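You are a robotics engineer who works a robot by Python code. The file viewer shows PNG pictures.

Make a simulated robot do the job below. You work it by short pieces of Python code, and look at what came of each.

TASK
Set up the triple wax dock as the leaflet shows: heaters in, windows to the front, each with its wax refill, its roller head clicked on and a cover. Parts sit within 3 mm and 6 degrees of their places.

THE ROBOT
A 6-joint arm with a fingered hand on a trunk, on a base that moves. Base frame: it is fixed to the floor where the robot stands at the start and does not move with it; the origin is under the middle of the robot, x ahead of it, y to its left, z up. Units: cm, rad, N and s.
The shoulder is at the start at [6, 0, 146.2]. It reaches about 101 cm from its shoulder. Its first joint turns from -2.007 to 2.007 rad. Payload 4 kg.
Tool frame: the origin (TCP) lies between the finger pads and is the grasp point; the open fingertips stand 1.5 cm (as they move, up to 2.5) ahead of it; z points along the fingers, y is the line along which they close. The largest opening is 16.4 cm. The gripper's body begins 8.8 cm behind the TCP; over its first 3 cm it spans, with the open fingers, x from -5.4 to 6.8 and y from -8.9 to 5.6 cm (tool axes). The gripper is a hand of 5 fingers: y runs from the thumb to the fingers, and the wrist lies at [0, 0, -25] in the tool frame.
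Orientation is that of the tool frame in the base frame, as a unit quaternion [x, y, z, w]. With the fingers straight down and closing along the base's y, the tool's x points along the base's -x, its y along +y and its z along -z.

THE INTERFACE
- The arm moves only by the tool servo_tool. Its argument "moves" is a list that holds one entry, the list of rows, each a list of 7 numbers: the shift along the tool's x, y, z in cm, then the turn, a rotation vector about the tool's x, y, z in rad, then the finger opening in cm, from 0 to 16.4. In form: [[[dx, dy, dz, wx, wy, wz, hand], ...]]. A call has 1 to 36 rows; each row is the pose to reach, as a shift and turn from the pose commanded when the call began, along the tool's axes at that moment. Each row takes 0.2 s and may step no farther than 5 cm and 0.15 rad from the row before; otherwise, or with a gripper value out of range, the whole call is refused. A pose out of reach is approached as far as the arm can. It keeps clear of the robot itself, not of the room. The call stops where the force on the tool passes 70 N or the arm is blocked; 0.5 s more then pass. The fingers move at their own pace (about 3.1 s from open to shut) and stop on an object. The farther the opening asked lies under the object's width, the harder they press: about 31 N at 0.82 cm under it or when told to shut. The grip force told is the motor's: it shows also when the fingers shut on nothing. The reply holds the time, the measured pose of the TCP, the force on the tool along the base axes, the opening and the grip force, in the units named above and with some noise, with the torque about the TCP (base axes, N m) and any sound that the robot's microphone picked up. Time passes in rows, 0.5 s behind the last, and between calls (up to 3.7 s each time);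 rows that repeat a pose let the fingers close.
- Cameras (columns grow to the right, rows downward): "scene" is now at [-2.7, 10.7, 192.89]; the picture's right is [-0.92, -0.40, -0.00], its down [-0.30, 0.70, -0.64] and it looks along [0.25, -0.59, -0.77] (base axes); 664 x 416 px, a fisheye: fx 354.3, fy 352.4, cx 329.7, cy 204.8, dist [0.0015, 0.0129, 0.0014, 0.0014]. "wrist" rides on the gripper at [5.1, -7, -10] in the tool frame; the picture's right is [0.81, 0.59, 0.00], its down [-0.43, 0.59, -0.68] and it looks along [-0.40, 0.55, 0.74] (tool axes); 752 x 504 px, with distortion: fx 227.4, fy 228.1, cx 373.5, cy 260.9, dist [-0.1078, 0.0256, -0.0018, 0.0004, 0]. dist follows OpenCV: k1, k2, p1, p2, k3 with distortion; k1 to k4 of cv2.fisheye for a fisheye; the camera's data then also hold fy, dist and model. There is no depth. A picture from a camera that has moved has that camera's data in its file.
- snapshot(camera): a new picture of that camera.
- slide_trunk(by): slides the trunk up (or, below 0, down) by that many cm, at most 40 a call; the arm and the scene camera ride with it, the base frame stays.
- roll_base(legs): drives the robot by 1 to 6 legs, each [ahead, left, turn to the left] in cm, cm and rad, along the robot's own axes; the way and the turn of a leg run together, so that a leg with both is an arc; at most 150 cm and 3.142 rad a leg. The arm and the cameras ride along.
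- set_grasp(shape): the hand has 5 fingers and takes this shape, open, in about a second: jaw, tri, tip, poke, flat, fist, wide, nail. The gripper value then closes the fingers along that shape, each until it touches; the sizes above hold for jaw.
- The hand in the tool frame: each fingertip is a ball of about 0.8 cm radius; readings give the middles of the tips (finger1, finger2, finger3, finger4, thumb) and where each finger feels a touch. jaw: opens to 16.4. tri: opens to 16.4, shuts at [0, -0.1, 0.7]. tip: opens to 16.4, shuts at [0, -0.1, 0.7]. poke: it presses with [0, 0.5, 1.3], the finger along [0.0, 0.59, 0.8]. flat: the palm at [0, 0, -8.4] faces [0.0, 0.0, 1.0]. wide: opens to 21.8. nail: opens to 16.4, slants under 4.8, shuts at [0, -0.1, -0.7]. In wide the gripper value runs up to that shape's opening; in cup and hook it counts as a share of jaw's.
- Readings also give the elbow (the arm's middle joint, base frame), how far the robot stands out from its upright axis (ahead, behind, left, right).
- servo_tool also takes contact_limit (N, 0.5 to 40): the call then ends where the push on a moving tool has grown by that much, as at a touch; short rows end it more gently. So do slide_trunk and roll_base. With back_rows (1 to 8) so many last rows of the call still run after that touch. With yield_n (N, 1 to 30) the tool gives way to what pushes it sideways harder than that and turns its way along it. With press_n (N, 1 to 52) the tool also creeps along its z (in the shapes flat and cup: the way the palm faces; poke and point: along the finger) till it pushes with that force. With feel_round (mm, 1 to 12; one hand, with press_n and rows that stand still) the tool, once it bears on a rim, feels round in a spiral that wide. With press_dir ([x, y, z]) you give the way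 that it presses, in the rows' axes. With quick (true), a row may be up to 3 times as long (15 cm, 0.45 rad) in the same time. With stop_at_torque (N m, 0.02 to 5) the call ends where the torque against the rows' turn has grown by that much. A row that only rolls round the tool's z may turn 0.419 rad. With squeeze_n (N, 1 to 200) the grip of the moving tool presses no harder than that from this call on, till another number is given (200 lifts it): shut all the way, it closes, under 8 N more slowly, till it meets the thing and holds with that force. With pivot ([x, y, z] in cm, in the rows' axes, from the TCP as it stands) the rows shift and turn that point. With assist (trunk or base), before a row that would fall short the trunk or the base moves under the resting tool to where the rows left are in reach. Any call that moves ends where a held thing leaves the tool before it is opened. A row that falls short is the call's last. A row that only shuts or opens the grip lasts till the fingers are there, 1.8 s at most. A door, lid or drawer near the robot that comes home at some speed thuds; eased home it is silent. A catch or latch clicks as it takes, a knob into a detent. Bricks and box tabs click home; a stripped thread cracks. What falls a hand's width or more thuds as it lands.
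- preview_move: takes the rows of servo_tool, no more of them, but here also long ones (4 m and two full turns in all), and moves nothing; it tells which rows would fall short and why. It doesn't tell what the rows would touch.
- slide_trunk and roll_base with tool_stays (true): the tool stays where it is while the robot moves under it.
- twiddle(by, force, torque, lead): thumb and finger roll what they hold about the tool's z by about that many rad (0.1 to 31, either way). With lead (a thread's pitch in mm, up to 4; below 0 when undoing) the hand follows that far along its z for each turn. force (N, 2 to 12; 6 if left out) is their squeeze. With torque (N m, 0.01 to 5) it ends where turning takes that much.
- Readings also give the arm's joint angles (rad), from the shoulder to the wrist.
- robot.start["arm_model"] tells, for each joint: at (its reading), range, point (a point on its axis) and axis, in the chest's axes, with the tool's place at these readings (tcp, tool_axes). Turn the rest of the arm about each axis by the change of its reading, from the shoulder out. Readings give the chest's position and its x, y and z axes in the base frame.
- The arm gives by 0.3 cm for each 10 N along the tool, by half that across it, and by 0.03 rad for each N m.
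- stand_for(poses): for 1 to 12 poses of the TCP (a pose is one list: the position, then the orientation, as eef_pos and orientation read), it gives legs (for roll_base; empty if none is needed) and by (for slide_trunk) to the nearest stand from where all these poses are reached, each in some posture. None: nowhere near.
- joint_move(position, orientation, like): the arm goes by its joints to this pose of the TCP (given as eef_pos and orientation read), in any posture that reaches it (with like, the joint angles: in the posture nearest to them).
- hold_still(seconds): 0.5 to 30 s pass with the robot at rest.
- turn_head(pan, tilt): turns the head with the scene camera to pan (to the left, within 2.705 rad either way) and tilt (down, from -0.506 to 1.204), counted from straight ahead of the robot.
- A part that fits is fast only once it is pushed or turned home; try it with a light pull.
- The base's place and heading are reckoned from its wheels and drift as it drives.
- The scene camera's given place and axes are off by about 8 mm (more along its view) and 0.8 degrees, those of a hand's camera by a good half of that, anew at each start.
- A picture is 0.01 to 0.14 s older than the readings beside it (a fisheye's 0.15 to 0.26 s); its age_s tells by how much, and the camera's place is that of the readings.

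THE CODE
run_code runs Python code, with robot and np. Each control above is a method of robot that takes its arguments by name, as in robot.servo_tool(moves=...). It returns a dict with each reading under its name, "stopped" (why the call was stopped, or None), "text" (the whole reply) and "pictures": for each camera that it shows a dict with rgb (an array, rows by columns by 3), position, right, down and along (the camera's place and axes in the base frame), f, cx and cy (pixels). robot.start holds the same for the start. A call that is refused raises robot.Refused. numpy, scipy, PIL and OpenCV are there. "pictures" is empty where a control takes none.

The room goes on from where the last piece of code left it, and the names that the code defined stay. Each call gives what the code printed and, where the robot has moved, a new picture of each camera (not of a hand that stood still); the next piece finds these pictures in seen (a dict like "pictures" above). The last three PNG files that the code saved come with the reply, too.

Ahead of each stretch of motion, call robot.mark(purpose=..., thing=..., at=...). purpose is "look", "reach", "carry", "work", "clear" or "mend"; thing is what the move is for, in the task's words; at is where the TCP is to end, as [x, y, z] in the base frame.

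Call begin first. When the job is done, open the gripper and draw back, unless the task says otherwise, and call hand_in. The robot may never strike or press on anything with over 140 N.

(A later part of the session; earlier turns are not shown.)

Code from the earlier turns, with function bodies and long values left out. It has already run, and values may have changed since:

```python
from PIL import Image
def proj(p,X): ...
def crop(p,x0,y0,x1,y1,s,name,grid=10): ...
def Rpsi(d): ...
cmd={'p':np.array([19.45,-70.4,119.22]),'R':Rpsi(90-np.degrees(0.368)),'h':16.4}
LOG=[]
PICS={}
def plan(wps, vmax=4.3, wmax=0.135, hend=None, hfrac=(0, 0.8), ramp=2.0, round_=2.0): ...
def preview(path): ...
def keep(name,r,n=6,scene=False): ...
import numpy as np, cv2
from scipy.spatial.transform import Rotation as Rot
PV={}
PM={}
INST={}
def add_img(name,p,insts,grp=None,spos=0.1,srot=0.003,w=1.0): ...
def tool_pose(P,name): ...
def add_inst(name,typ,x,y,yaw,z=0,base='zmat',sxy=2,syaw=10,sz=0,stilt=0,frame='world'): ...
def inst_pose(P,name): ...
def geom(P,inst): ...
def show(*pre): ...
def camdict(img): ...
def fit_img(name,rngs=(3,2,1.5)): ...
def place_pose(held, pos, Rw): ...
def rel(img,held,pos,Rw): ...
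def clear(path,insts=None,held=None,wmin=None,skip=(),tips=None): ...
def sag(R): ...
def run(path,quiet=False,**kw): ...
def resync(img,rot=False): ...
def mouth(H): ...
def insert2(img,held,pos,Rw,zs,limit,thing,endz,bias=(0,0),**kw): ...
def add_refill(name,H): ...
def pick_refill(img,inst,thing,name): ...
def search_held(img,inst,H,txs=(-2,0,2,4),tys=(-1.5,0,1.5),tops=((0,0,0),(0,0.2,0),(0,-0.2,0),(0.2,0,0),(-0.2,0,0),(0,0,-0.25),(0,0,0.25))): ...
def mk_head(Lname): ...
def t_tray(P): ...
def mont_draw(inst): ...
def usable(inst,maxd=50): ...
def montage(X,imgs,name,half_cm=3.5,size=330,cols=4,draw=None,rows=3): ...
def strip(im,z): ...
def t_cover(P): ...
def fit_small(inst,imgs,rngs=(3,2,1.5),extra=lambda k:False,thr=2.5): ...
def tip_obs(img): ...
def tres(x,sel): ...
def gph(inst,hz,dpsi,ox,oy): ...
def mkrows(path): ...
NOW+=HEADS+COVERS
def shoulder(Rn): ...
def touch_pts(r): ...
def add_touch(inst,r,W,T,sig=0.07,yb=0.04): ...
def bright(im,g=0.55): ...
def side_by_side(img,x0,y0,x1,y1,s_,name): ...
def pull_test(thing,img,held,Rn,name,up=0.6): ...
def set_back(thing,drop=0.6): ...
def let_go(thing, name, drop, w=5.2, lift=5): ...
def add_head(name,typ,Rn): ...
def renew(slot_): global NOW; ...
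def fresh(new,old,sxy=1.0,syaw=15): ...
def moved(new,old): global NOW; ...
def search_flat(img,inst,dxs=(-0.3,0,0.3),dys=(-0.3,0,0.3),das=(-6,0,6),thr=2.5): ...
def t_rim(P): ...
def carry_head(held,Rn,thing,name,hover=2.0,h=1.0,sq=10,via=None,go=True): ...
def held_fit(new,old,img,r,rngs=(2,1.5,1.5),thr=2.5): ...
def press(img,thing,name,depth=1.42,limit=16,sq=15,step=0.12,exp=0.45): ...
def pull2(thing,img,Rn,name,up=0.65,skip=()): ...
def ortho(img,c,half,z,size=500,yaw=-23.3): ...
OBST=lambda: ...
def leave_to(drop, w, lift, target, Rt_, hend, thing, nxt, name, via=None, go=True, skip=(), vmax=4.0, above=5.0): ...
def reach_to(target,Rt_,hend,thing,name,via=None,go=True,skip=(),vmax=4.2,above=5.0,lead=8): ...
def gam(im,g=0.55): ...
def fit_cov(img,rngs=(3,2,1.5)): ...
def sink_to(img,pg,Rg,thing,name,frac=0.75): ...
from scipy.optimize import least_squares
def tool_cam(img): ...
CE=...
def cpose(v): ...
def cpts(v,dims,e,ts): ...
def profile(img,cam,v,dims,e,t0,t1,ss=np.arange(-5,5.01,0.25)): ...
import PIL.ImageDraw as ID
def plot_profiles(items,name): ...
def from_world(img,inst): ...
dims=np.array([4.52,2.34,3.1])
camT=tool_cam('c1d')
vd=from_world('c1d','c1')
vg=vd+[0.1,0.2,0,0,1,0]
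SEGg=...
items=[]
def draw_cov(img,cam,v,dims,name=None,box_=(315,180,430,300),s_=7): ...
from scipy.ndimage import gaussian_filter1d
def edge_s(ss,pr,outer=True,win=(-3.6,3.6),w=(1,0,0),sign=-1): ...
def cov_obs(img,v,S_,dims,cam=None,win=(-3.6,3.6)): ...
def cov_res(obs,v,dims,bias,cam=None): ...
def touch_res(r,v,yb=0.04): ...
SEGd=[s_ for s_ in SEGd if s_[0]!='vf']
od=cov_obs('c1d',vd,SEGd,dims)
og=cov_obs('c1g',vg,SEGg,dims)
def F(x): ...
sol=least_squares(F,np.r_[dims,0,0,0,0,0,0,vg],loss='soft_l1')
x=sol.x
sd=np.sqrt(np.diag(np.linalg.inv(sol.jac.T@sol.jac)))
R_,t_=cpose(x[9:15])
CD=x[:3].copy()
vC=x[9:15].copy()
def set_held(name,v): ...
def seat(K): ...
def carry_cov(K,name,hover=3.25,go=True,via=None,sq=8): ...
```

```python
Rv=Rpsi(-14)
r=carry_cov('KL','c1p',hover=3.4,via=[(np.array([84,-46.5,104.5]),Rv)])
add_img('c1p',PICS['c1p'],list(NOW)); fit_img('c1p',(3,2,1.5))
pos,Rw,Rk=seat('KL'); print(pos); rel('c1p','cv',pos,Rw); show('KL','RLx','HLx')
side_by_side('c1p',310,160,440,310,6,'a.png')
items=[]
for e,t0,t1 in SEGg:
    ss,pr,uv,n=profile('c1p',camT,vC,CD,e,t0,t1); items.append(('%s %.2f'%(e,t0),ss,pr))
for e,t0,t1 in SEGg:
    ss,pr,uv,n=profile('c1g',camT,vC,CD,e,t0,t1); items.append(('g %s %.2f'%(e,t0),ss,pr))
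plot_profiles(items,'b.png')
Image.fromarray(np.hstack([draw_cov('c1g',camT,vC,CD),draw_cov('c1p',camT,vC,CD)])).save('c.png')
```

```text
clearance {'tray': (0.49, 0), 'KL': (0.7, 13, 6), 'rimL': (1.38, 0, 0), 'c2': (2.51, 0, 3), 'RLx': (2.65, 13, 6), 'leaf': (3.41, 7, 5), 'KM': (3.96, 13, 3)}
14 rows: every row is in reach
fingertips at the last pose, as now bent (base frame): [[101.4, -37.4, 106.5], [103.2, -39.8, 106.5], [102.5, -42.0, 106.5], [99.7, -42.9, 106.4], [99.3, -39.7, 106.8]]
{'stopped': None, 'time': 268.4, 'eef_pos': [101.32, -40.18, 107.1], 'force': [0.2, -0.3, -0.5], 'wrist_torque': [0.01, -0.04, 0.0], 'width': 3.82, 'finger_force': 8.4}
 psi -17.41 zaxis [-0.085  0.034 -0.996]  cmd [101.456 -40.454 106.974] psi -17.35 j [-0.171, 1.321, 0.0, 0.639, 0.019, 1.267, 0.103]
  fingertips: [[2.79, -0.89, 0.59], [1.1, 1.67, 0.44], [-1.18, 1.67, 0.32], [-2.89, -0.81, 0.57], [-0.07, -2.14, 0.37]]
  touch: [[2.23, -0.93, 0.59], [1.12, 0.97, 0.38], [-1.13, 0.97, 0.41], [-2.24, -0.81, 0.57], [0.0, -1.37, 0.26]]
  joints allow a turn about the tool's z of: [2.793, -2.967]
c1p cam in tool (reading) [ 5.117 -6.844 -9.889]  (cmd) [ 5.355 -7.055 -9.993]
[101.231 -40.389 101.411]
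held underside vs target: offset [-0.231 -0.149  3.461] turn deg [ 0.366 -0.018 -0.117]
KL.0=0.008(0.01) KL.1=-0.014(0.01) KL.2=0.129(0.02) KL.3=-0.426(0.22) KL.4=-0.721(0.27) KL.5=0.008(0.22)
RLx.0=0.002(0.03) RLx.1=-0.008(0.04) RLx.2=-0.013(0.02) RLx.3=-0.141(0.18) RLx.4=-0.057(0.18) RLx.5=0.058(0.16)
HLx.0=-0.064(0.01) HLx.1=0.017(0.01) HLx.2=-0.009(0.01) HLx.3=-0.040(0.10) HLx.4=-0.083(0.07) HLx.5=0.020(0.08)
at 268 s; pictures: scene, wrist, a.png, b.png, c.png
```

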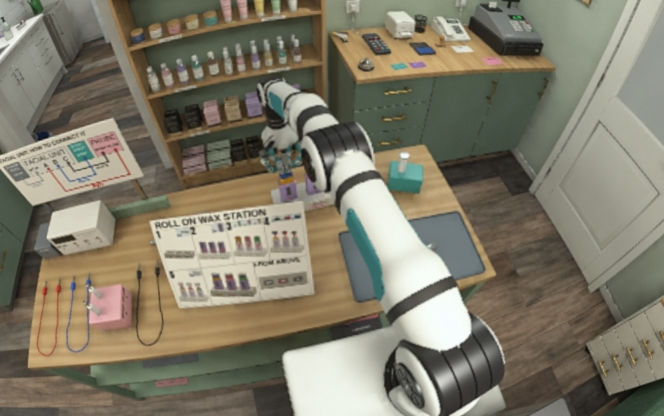

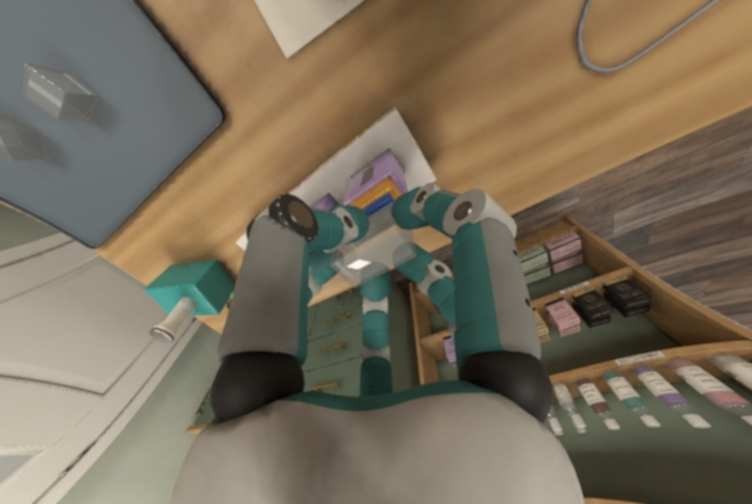

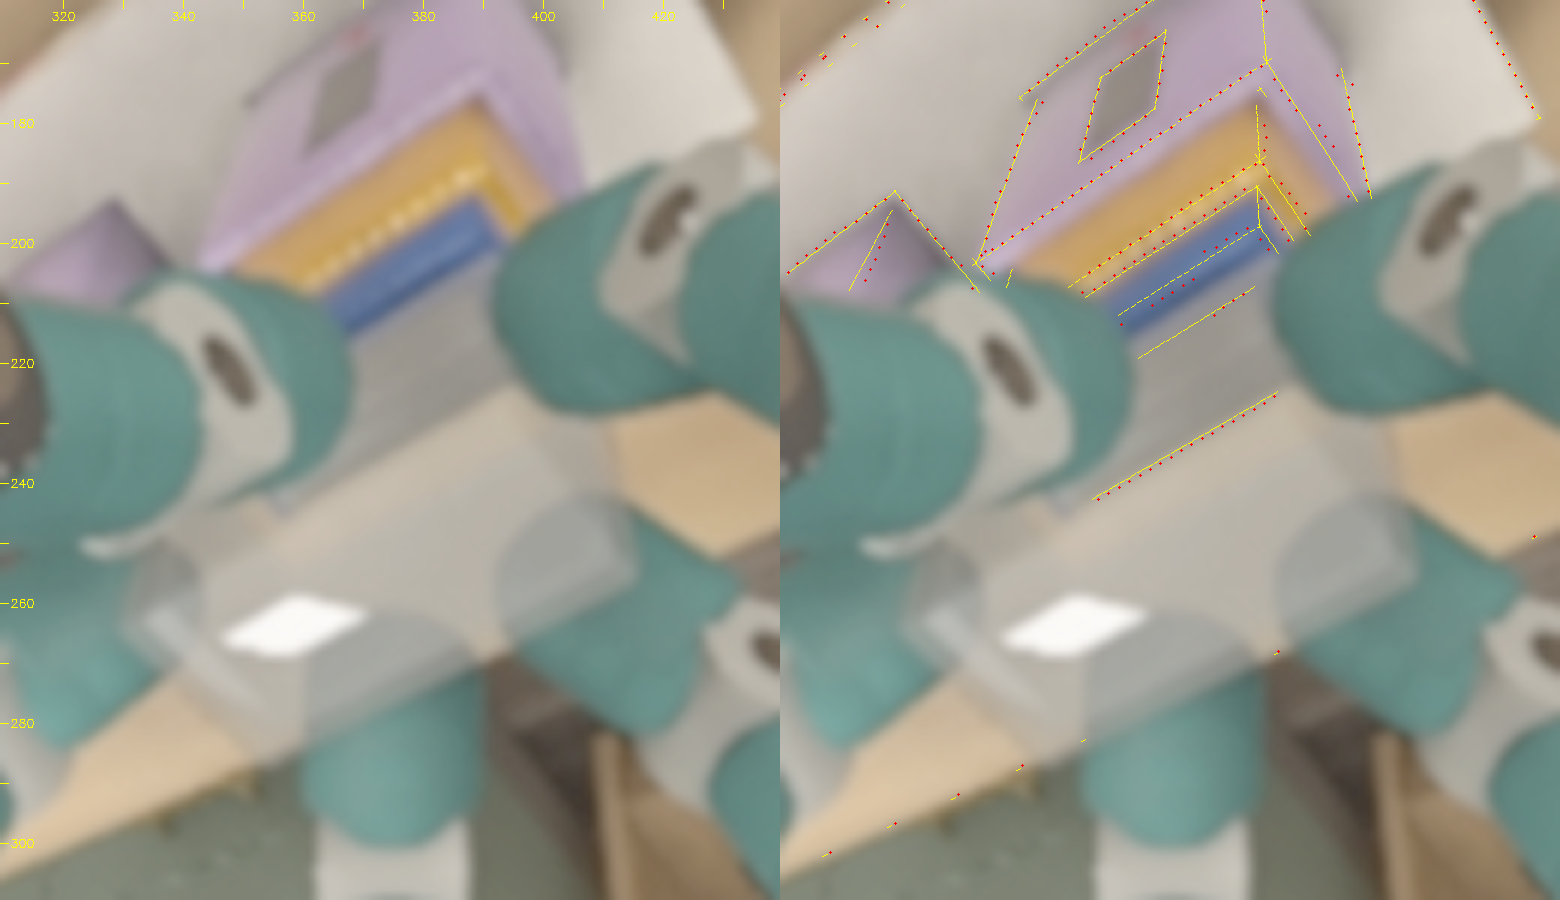

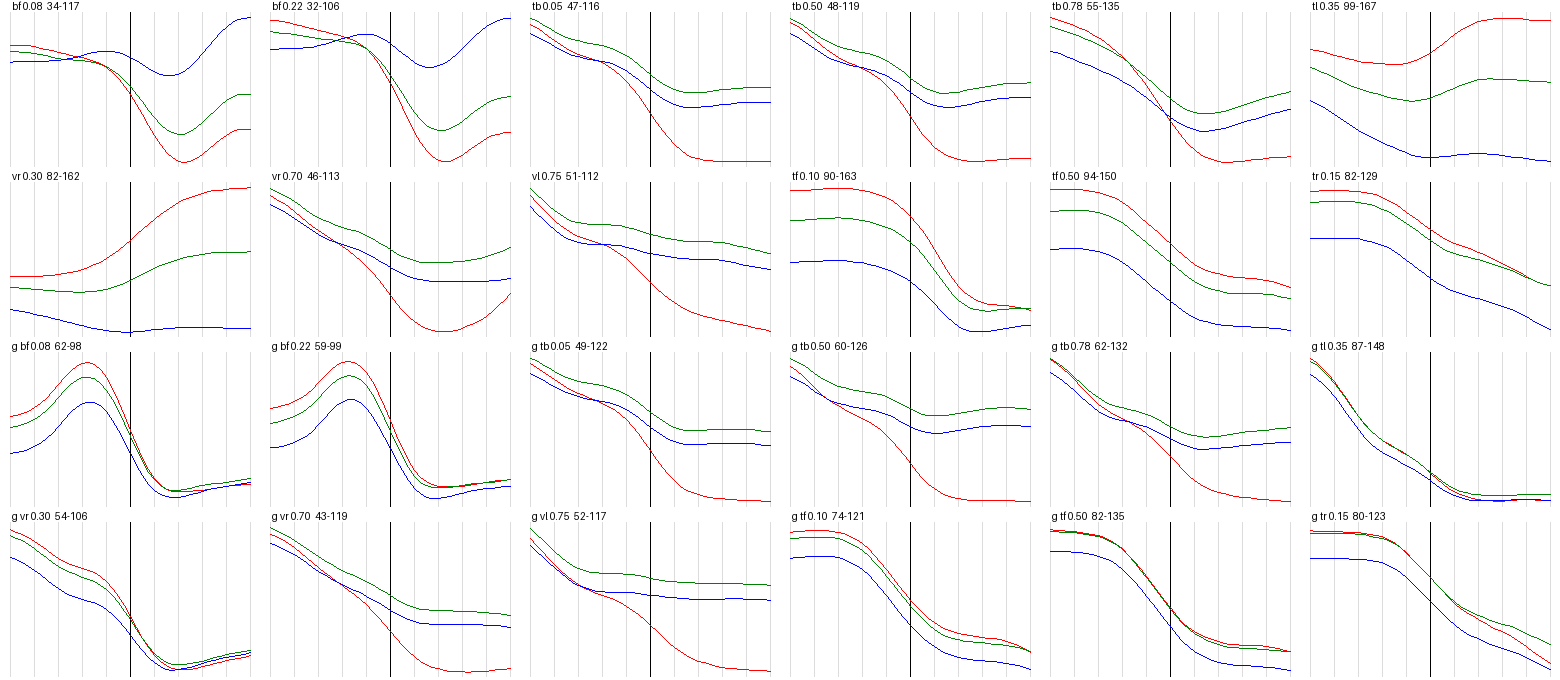

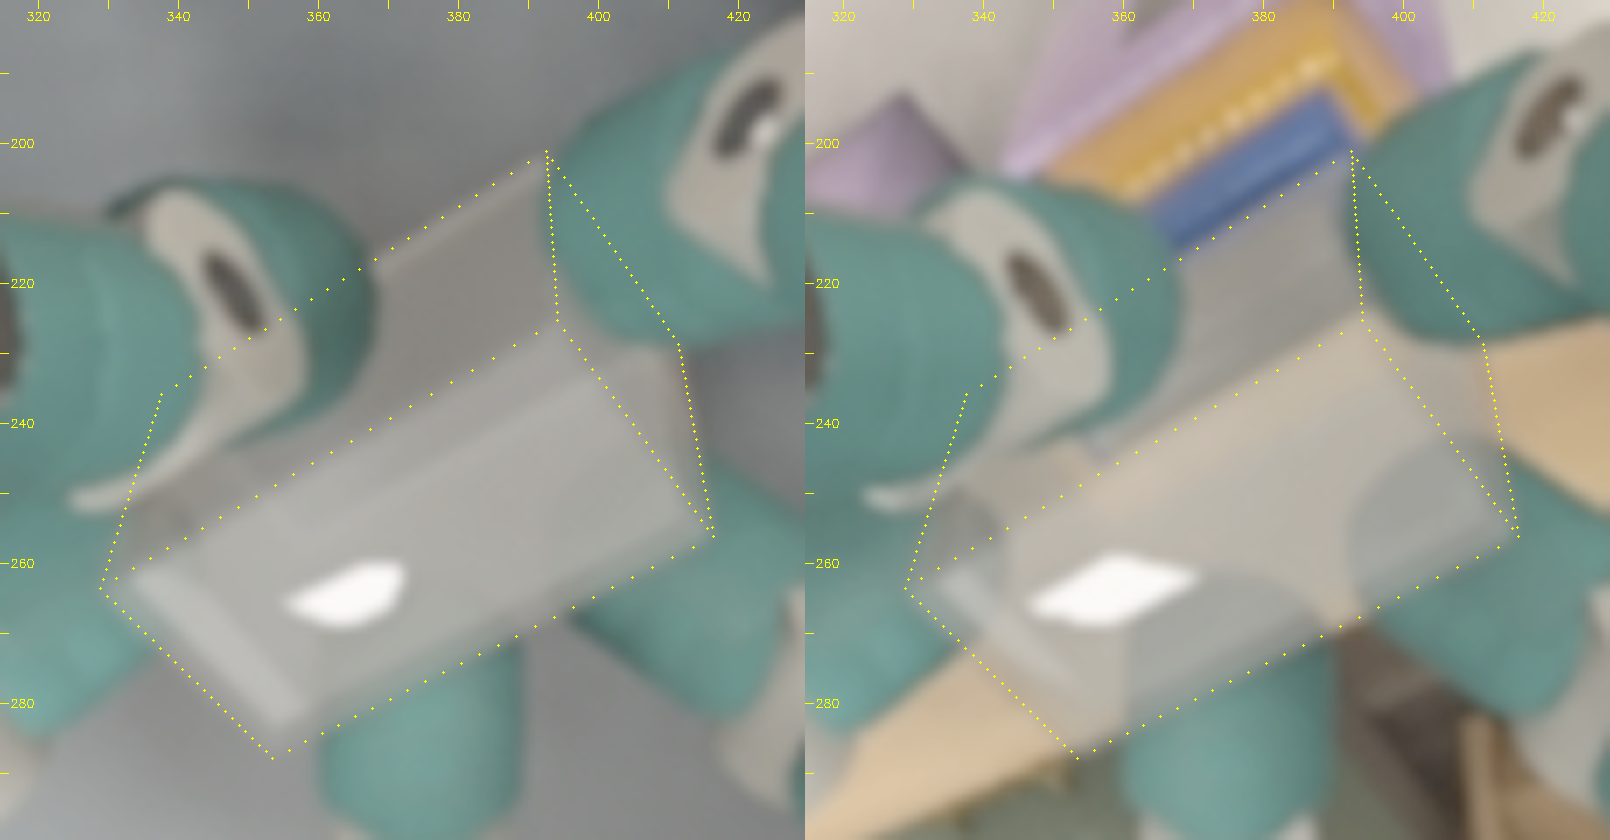

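```python
print(geom(PV,'KL')[1])
zs=[3.25,3.05,2.9,2.7,2.45,2.15,1.85,1.6,1.4,1.25,1.1,0.9,0.7,0.5,0.3,0.15,0.0,-0.15,-0.3]
r=insert2('c1p','cv',pos,Rw,zs,4,'cover',0.0,bias=(0,0.05))
p=keep('c1s',r)
def after_cov(img,K):
    add_img(img,PICS[img],[i for i in NOW if i!=K]); fit_img(img,(3,2,1.5))
    pos,Rw,Rk=seat(K); e=rel(img,'cv',pos,Rw)
    items=[]
    for e_,t0,t1 in SEGg:
        ss,pr,uv,n=profile(img,camT,vC,CD,e_,t0,t1); items.append(('%s %.2f'%(e_,t0),ss,pr))
    plot_profiles(items,'b.png')
    Image.fromarray(np.hstack([bright(crop(PICS[img],315,165,430,300,7,None)),draw_cov(img,camT,vC,CD,box_=(315,165,430,300))])).save('a.png')
    return pos,Rw
pos,Rw=after_cov('c1s','KL')
```

```text
[(0, 0, np.float64(4.076269064755357), np.float64(1.880370250285007), 0, np.float64(1.2592856830421442)), (0, 0, np.float64(3.8806972348505644), np.float64(1.131853990625225), np.float64(1.2592856830421442), np.float64(2.577545439878559))]
19 rows: every row is in reach
fingertips at the last pose, as now bent (base frame): [[101.4, -37.7, 102.7], [103.3, -40.1, 102.7], [102.6, -42.3, 102.8], [99.8, -43.2, 102.7], [99.5, -40.0, 103.0]]
{'stopped': "stopped in row 12: the force on the tool changed by as much as was asked; the commanded pose now lies on the row's line, as far along as the tool got", 'time': 271.4, 'eef_pos': [101.57, -40.68, 104.88], 'force': [-0.3, 0.8, 2.8], 'wrist_torque': [0.01, 0.02, -0.02], 'width': 3.82, 'finger_force': 8.1}
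 psi -17.31 zaxis [-0.093  0.038 -0.995]  cmd [101.57 -40.68 104.88] psi -17.23 j [-0.166, 1.412, 0.0, 0.524, 0.021, 1.302, 0.096]
  fingertips: [[2.77, -0.78, 0.66], [1.2, 1.58, 0.42], [-1.1, 1.59, 0.29], [-2.89, -0.81, 0.57], [-0.07, -2.14, 0.37]]
  touch: [[2.23, -0.77, 0.52], [1.21, 0.93, 0.42], [-1.05, 1.05, 0.4], [-2.24, -0.8, 0.6], [-0.02, -1.43, 0.4]]
  joints allow a turn about the tool's z of: [2.793, -2.967]
  stopped in row 12: the force on the tool changed by as much as was asked; the commanded pose now lies on the row's line, as far along as the tool got
 sunk by -1.31
c1s cam in tool (reading) [  5.184  -6.992 -10.085]  (cmd) [  5.19   -6.955 -10.108]
held underside vs target: offset [0.1   0.203 1.358] turn deg [-0.157  0.033 -0.109]
at 271 s; pictures: scene, wrist, b.png, a.png
```

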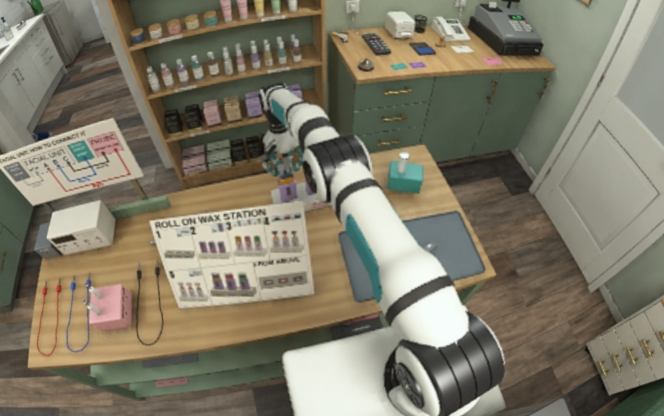

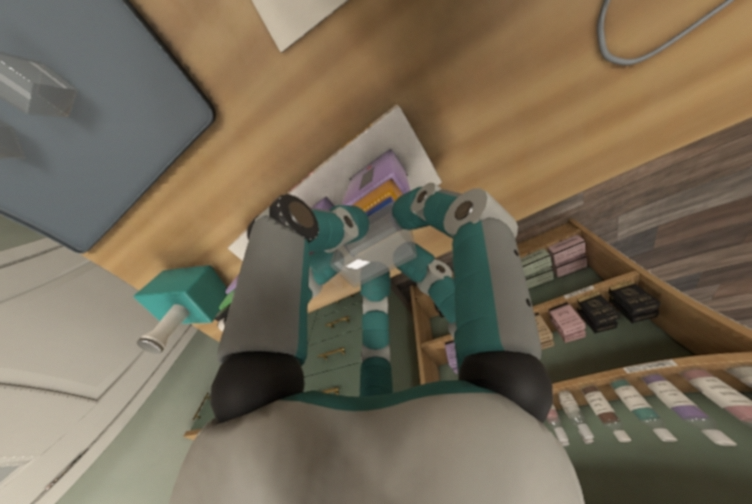

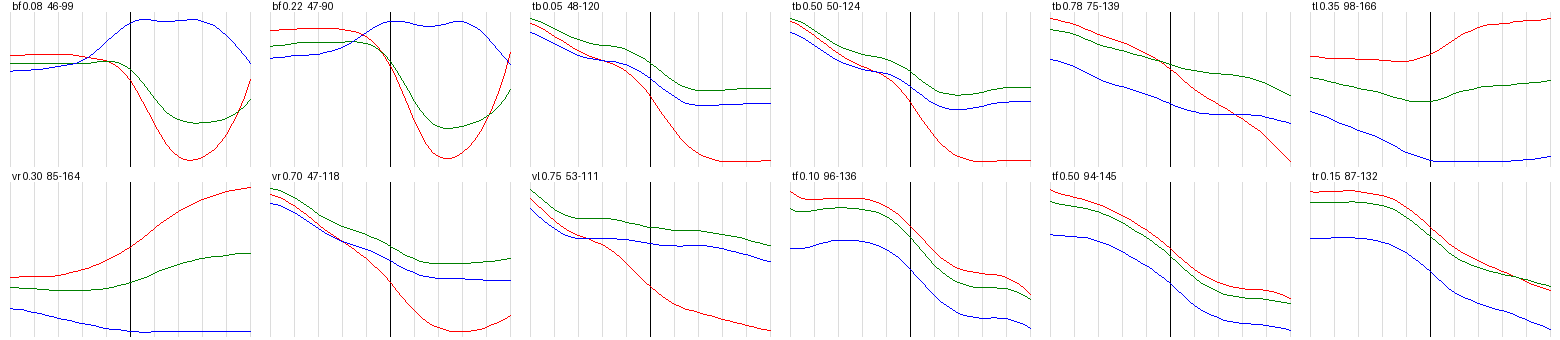

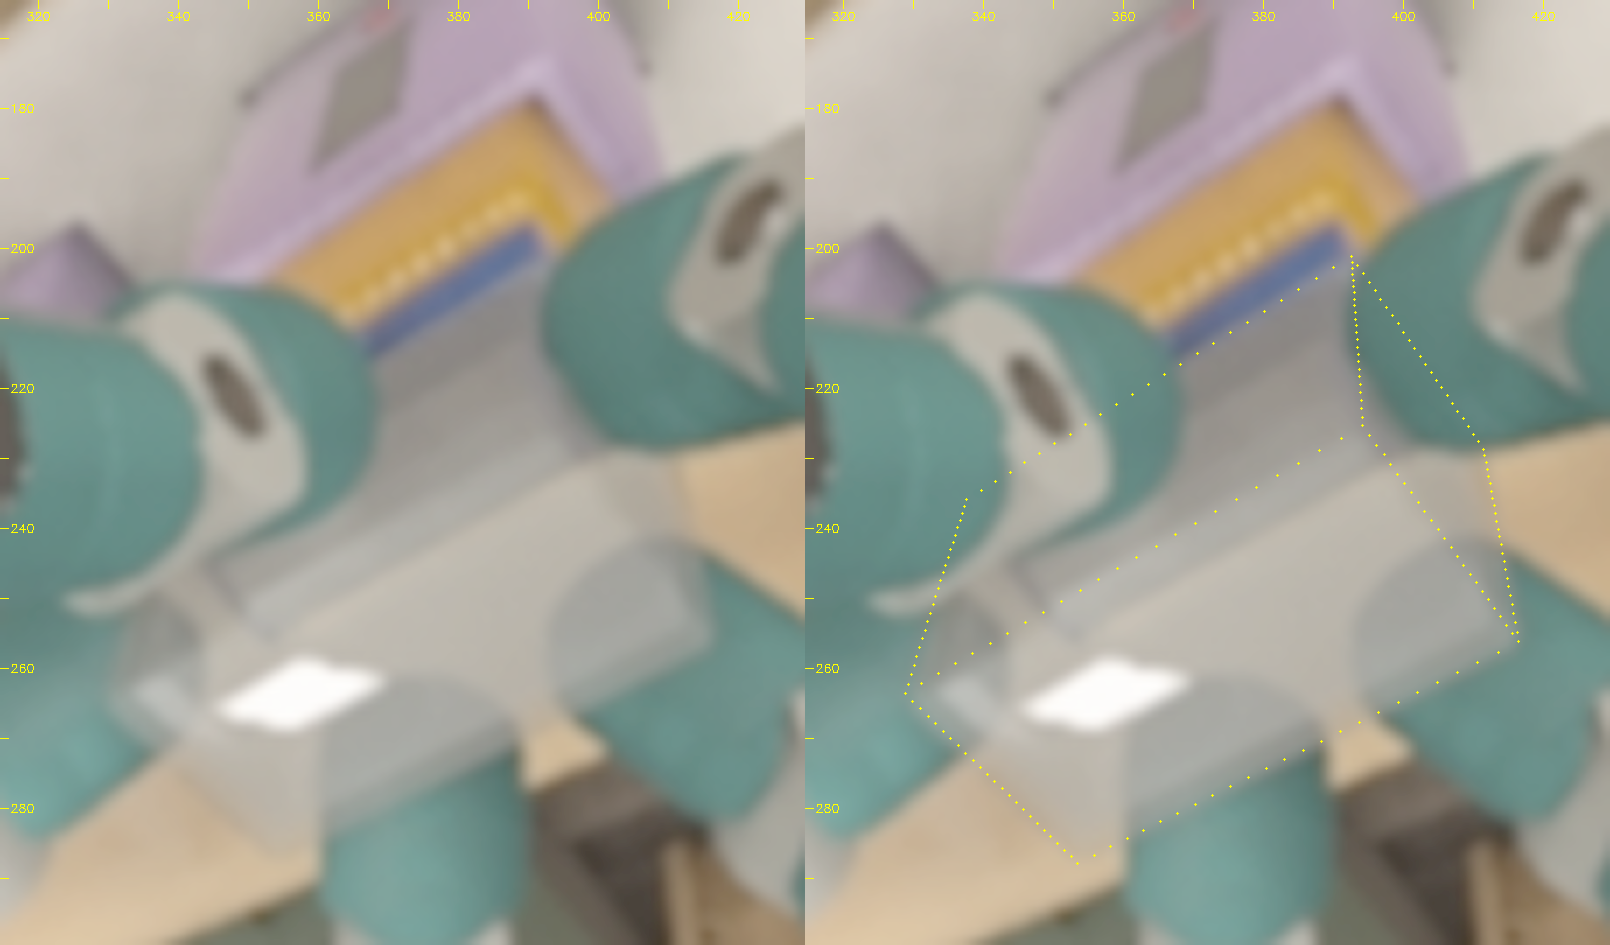

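```python
resync('c1s'); p0=cmd['p'].copy(); sh=-Rw[:,0]*0.1-Rw[:,1]*0.17; Rc=cmd['R']; h=cmd['h']
path=[(p0+[0,0,0.25],Rc,h),(p0+sh*0.7+[0,0,0.45],Rc,h),(p0+sh+[0,0,0.42],Rc,h),(p0+sh+[0,0,0.28],Rc,h),(p0+sh+[0,0,0.18],Rc,h)]
robot.mark(purpose='mend',thing='cover',at=path[-1][0].tolist())
r=run(path); keep('c1s2',r); pos,Rw=after_cov('c1s2','KL')
```

```text
{'stopped': None, 'time': 272.9, 'eef_pos': [101.45, -40.4, 105.13], 'force': [-0.3, 0.0, -0.6], 'wrist_torque': [0.04, -0.01, 0.02], 'width': 3.77, 'finger_force': 8.3}
 psi -17.31 zaxis [-0.091  0.04  -0.995]  cmd [101.487 -40.466 105.107] psi -17.23 j [-0.168, 1.391, 0.0, 0.559, 0.023, 1.288, 0.098]
  fingertips: [[2.79, -0.89, 0.52], [1.2, 1.58, 0.42], [-1.1, 1.59, 0.29], [-2.89, -0.81, 0.57], [-0.07, -2.14, 0.37]]
  touch: [[2.28, -0.97, 0.64], [1.23, 1.02, 0.58], [-1.22, 0.98, 0.43], [-2.26, -0.78, 0.57], [-0.07, -1.41, 0.42]]
  joints allow a turn about the tool's z of: [2.793, -2.967]
c1s2 cam in tool (reading) [  5.006  -6.896 -10.076]  (cmd) [  5.047  -6.929 -10.115]
held underside vs target: offset [-0.002  0.055  1.538] turn deg [-0.064  0.067 -0.087]
at 273 s; pictures: scene, wrist, b.png, a.png
```

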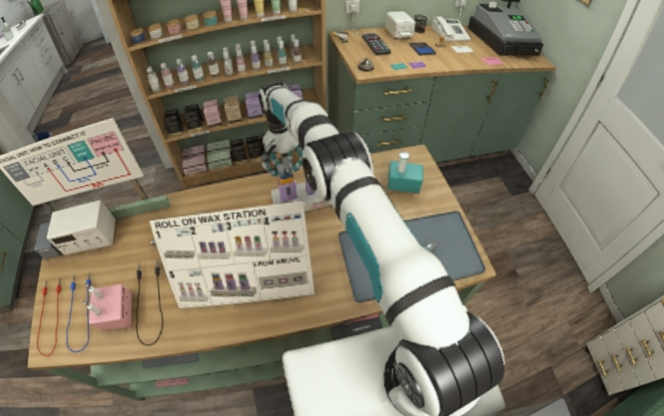

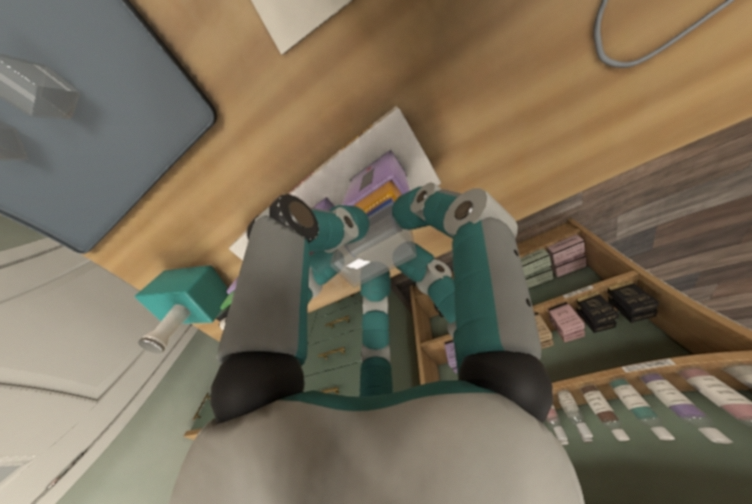

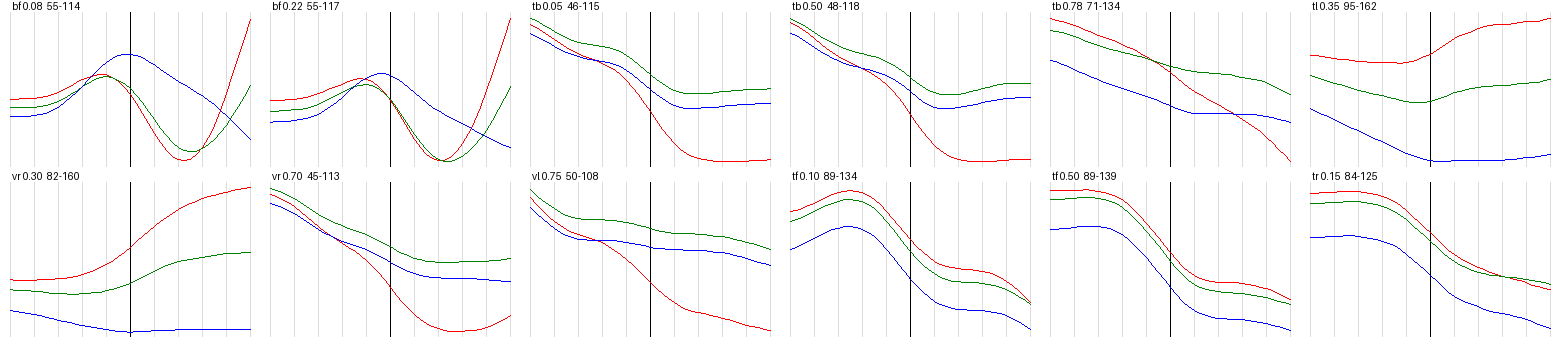

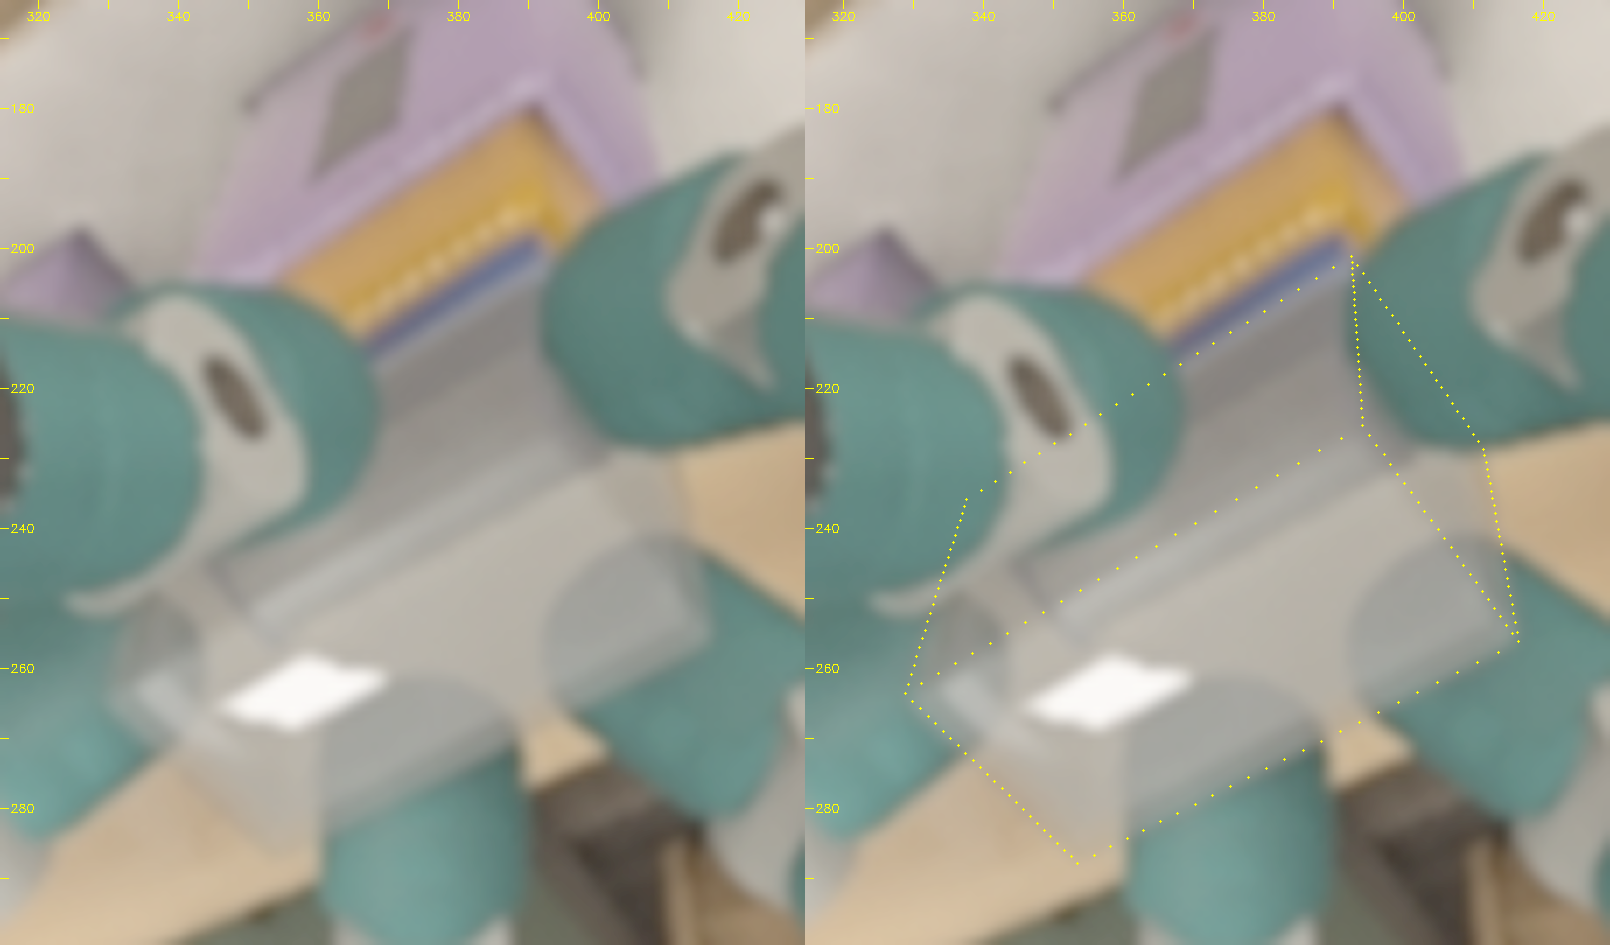

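```python
r=insert2('c1s2','cv',pos,Rw,[1.42,1.3,1.15,1.0,0.8,0.6,0.45,0.3,0.15,0.0,-0.15,-0.3,-0.45],4,'cover',0.0)
keep('c1s3',r); pos,Rw=after_cov('c1s3','KL')
```

```text
13 rows: every row is in reach
fingertips at the last pose, as now bent (base frame): [[101.2, -37.5, 102.6], [103.1, -39.8, 102.6], [102.5, -42.0, 102.6], [99.6, -43.0, 102.6], [99.3, -39.8, 102.9]]
{'stopped': "stopped in row 12: the force on the tool changed by as much as was asked; the commanded pose now lies on the row's line, as far along as the tool got", 'time': 275.9, 'eef_pos': [101.49, -40.53, 103.7], 'force': [-0.6, -0.5, 1.0], 'wrist_torque': [-0.02, 0.01, -0.04], 'width': 3.83, 'finger_force': 7.8}
 psi -17.31 zaxis [-0.093  0.038 -0.995]  cmd [101.49 -40.53 103.7 ] psi -17.15 j [-0.168, 1.426, 0.0, 0.531, 0.021, 1.281, 0.098]
  fingertips: [[2.79, -0.89, 0.52], [1.2, 1.58, 0.42], [-1.1, 1.59, 0.29], [-2.75, -0.8, 0.59], [-0.07, -2.14, 0.37]]
  touch: [[2.32, -0.9, 0.61], [1.24, 0.97, 0.4], [-1.13, 0.98, 0.41], [-2.28, -0.82, 0.63], [-0.02, -1.38, 0.44]]
  joints allow a turn about the tool's z of: [2.793, -2.967]
  stopped in row 12: the force on the tool changed by as much as was asked; the commanded pose now lies on the row's line, as far along as the tool got
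 sunk by -0.13
c1s3 cam in tool (reading) [ 5.125 -7.013 -9.843]  (cmd) [ 5.128 -6.958 -9.88 ]
held underside vs target: offset [0.059 0.05  0.106] turn deg [-0.163  0.101 -0.116]
at 276 s; pictures: scene, wrist, b.png, a.png
```

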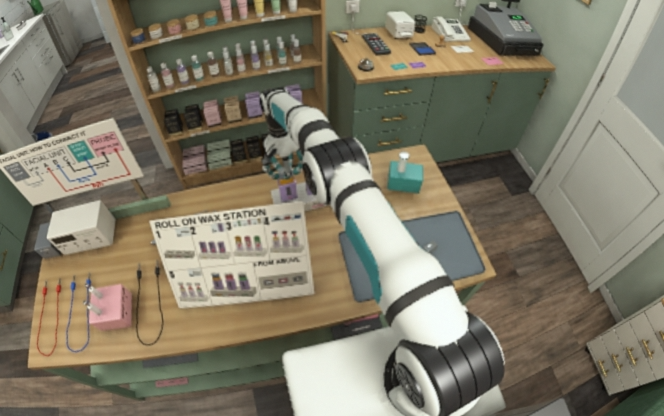

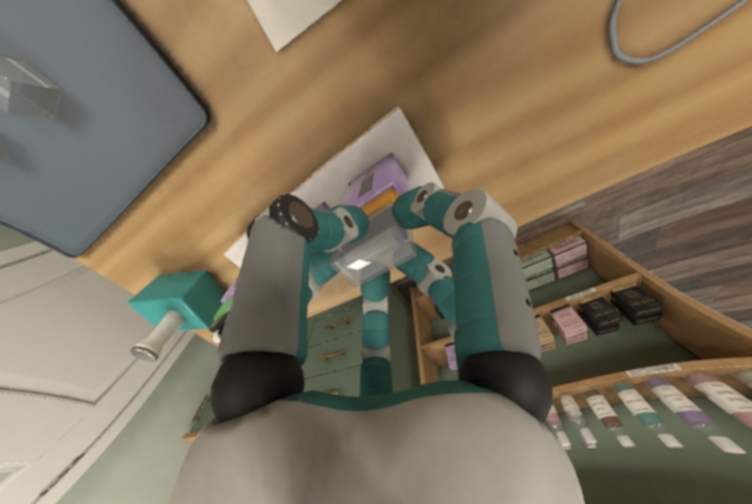

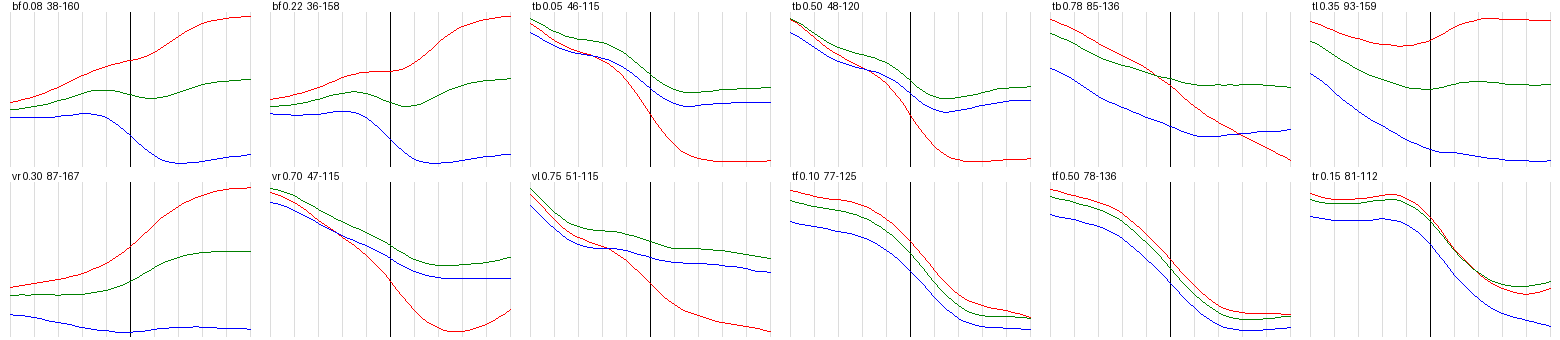

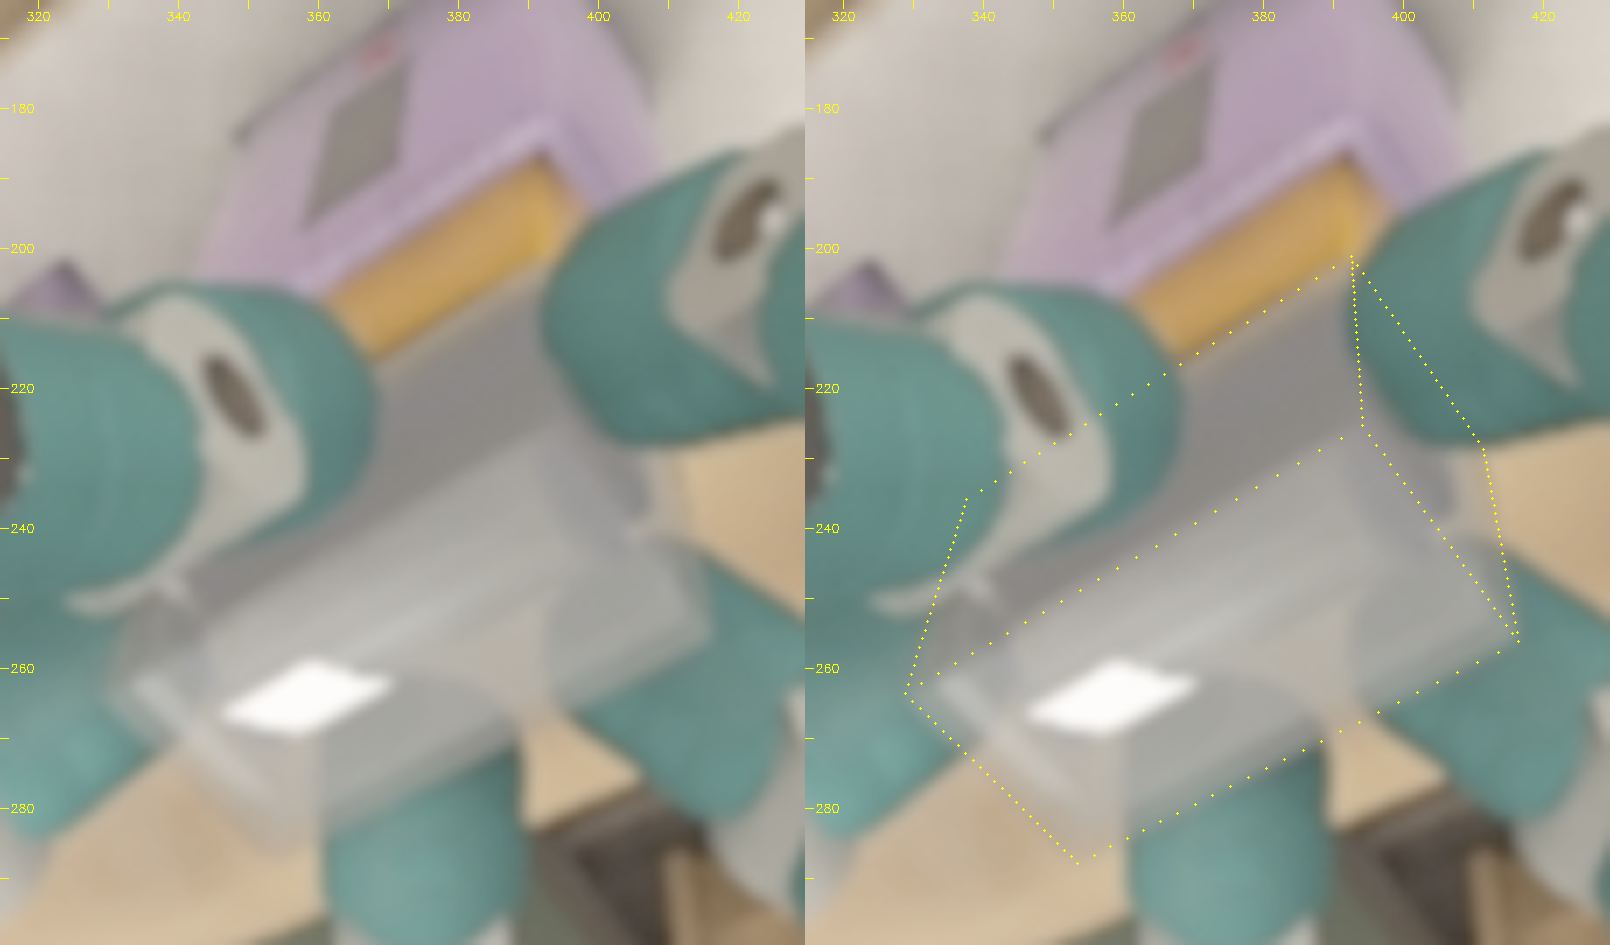

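```python
r=press('c1s3','cover','c1c',depth=1.0,limit=14,sq=14,exp=0.1)
pos,Rw=after_cov('c1c','KL')
```

```text
{'stopped': "stopped in row 8: the force on the tool changed by as much as was asked; the commanded pose now lies on the row's line, as far along as the tool got", 'time': 278.1, 'eef_pos': [101.49, -40.62, 103.6], 'force': [-0.6, 1.0, 3.7], 'wrist_torque': [0.0, -0.03, 0.03], 'width': 3.83, 'finger_force': 14.0}
 psi -17.32 zaxis [-0.09   0.035 -0.995]  cmd [101.49 -40.62 103.6 ] psi -17.15 j [-0.168, 1.429, 0.0, 0.524, 0.019, 1.281, 0.098]
  fingertips: [[2.82, -0.78, 0.56], [1.11, 1.5, 0.29], [-0.98, 1.46, 0.3], [-2.75, -0.8, 0.59], [-0.03, -1.96, 0.43]]
  touch: [[2.28, -0.86, 0.61], [1.06, 1.02, 0.57], [-1.12, 1.01, 0.66], [-2.37, -0.84, 0.56], [0.03, -1.51, 0.32]]
  joints allow a turn about the tool's z of: [2.793, -2.967]
  stopped in row 8: the force on the tool changed by as much as was asked; the commanded pose now lies on the row's line, as far along as the tool got
c1c cam in tool (reading) [  5.298  -6.948 -10.09 ]  (cmd) [  5.325  -6.924 -10.093]
held underside vs target: offset [0.061 0.132 0.059] turn deg [ 0.056  0.032 -0.055]
at 278 s; pictures: scene, wrist, b.png, a.png
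```

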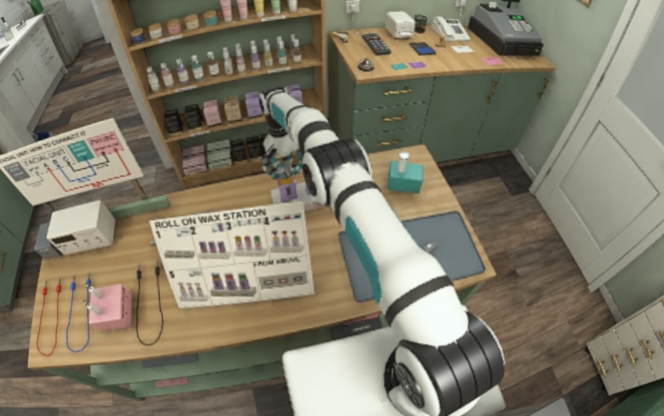

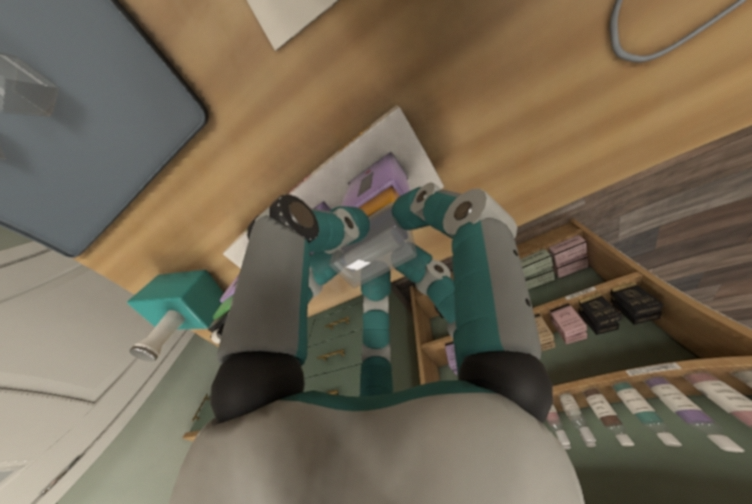

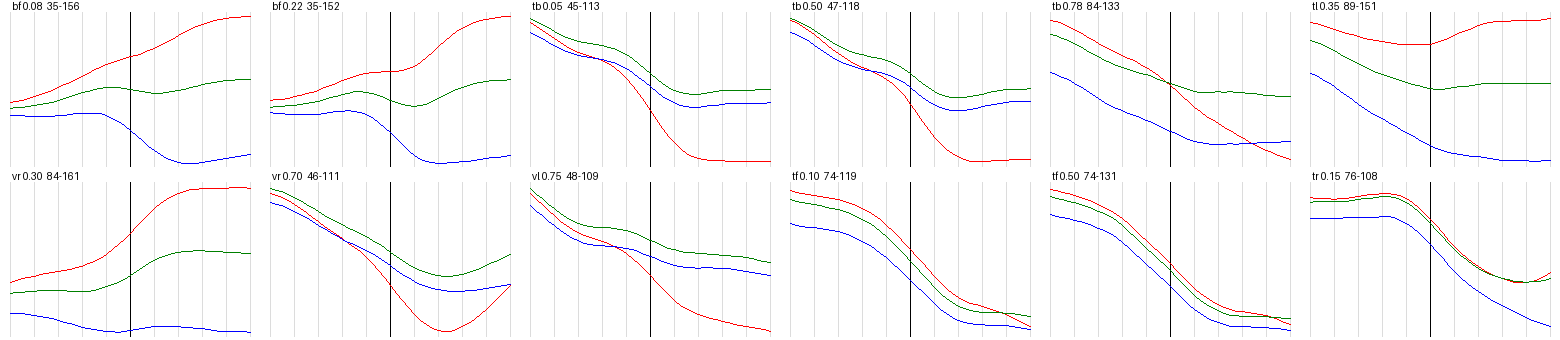

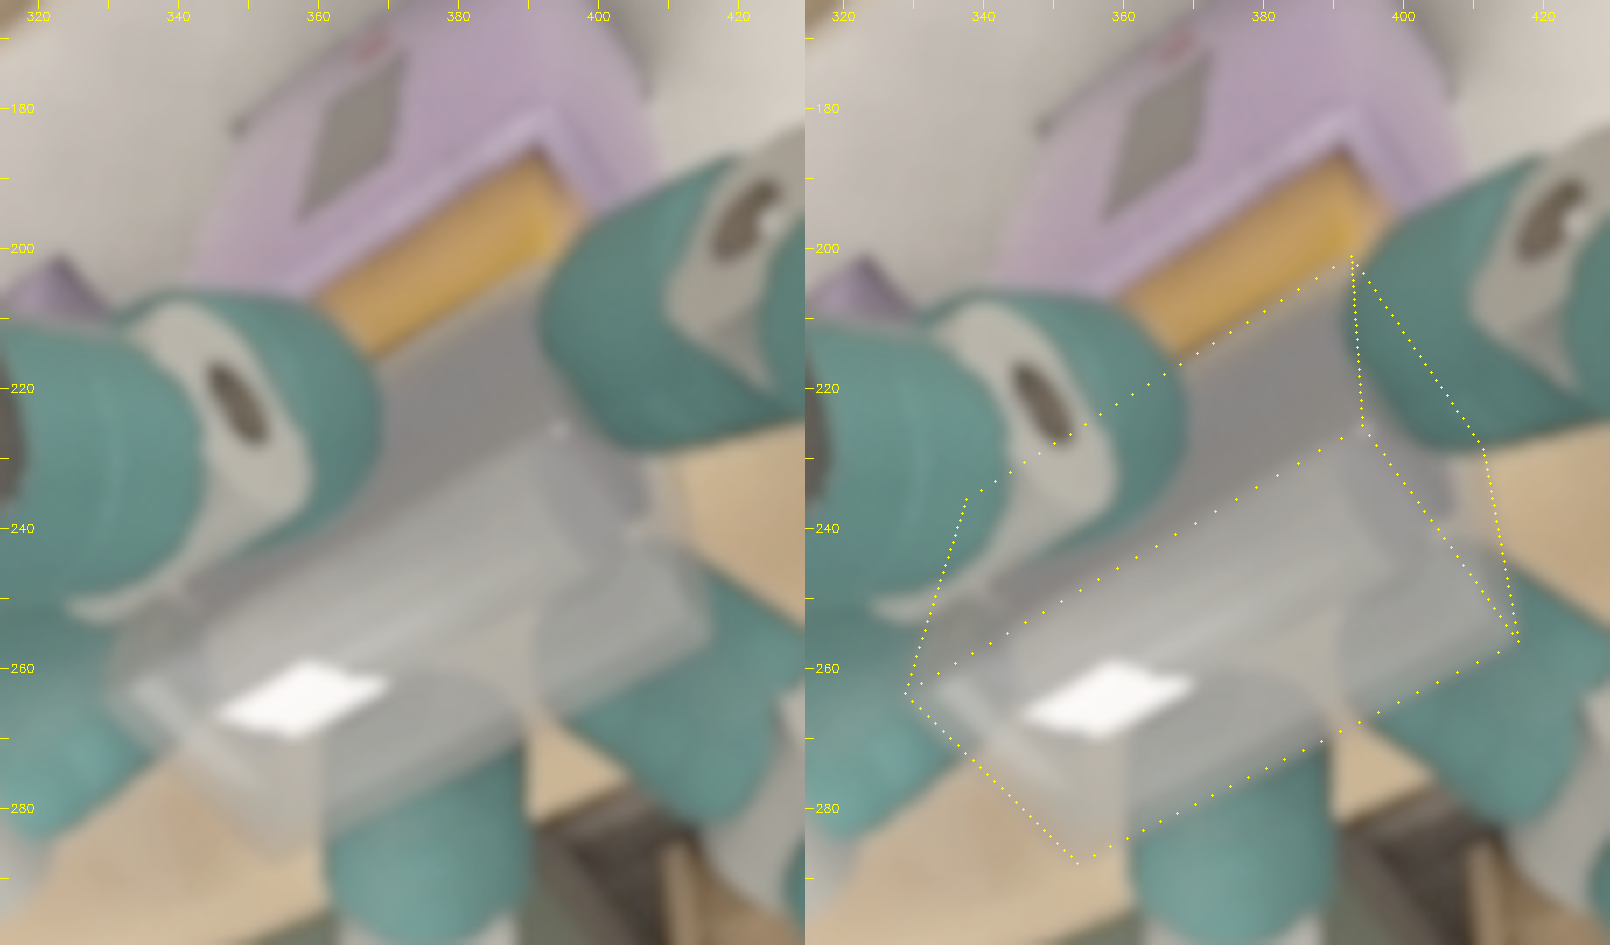

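```python
resync('c1c')
r=pull2('cover','c1c','RLx','c1t',up=0.5,skip=('KL',))
```

```text
{'stopped': None, 'time': 279.6, 'eef_pos': [101.37, -40.51, 104.01], 'force': [-0.3, -0.6, 0.5], 'wrist_torque': [0.02, 0.02, 0.02], 'width': 3.83, 'finger_force': 13.9}
 psi -17.32 zaxis [-0.09   0.035 -0.995]  cmd [101.552 -40.546 104.124] psi -17.15 j [-0.168, 1.407, 0.0, 0.555, 0.021, 1.272, 0.098]
  mean force: [0.29, -0.11, -0.02]
  fingertips: [[2.82, -0.78, 0.56], [1.11, 1.5, 0.29], [-1.08, 1.47, 0.21], [-2.75, -0.8, 0.59], [-0.03, -1.96, 0.43]]
  touch: [[2.29, -0.83, 0.59], [1.1, 1.04, 0.56], [-1.09, 1.1, 0.43], [-2.32, -0.81, 0.61], [-0.01, -1.42, 0.21]]
  joints allow a turn about the tool's z of: [2.793, -2.967]
c1t cam in tool (reading) [  5.092  -6.823 -10.003]  (cmd) [ 5.099 -6.972 -9.875]
 hand rose by [-0.1   0.02  0.4 ]
at 280 s; pictures: scene, wrist, a.png
```

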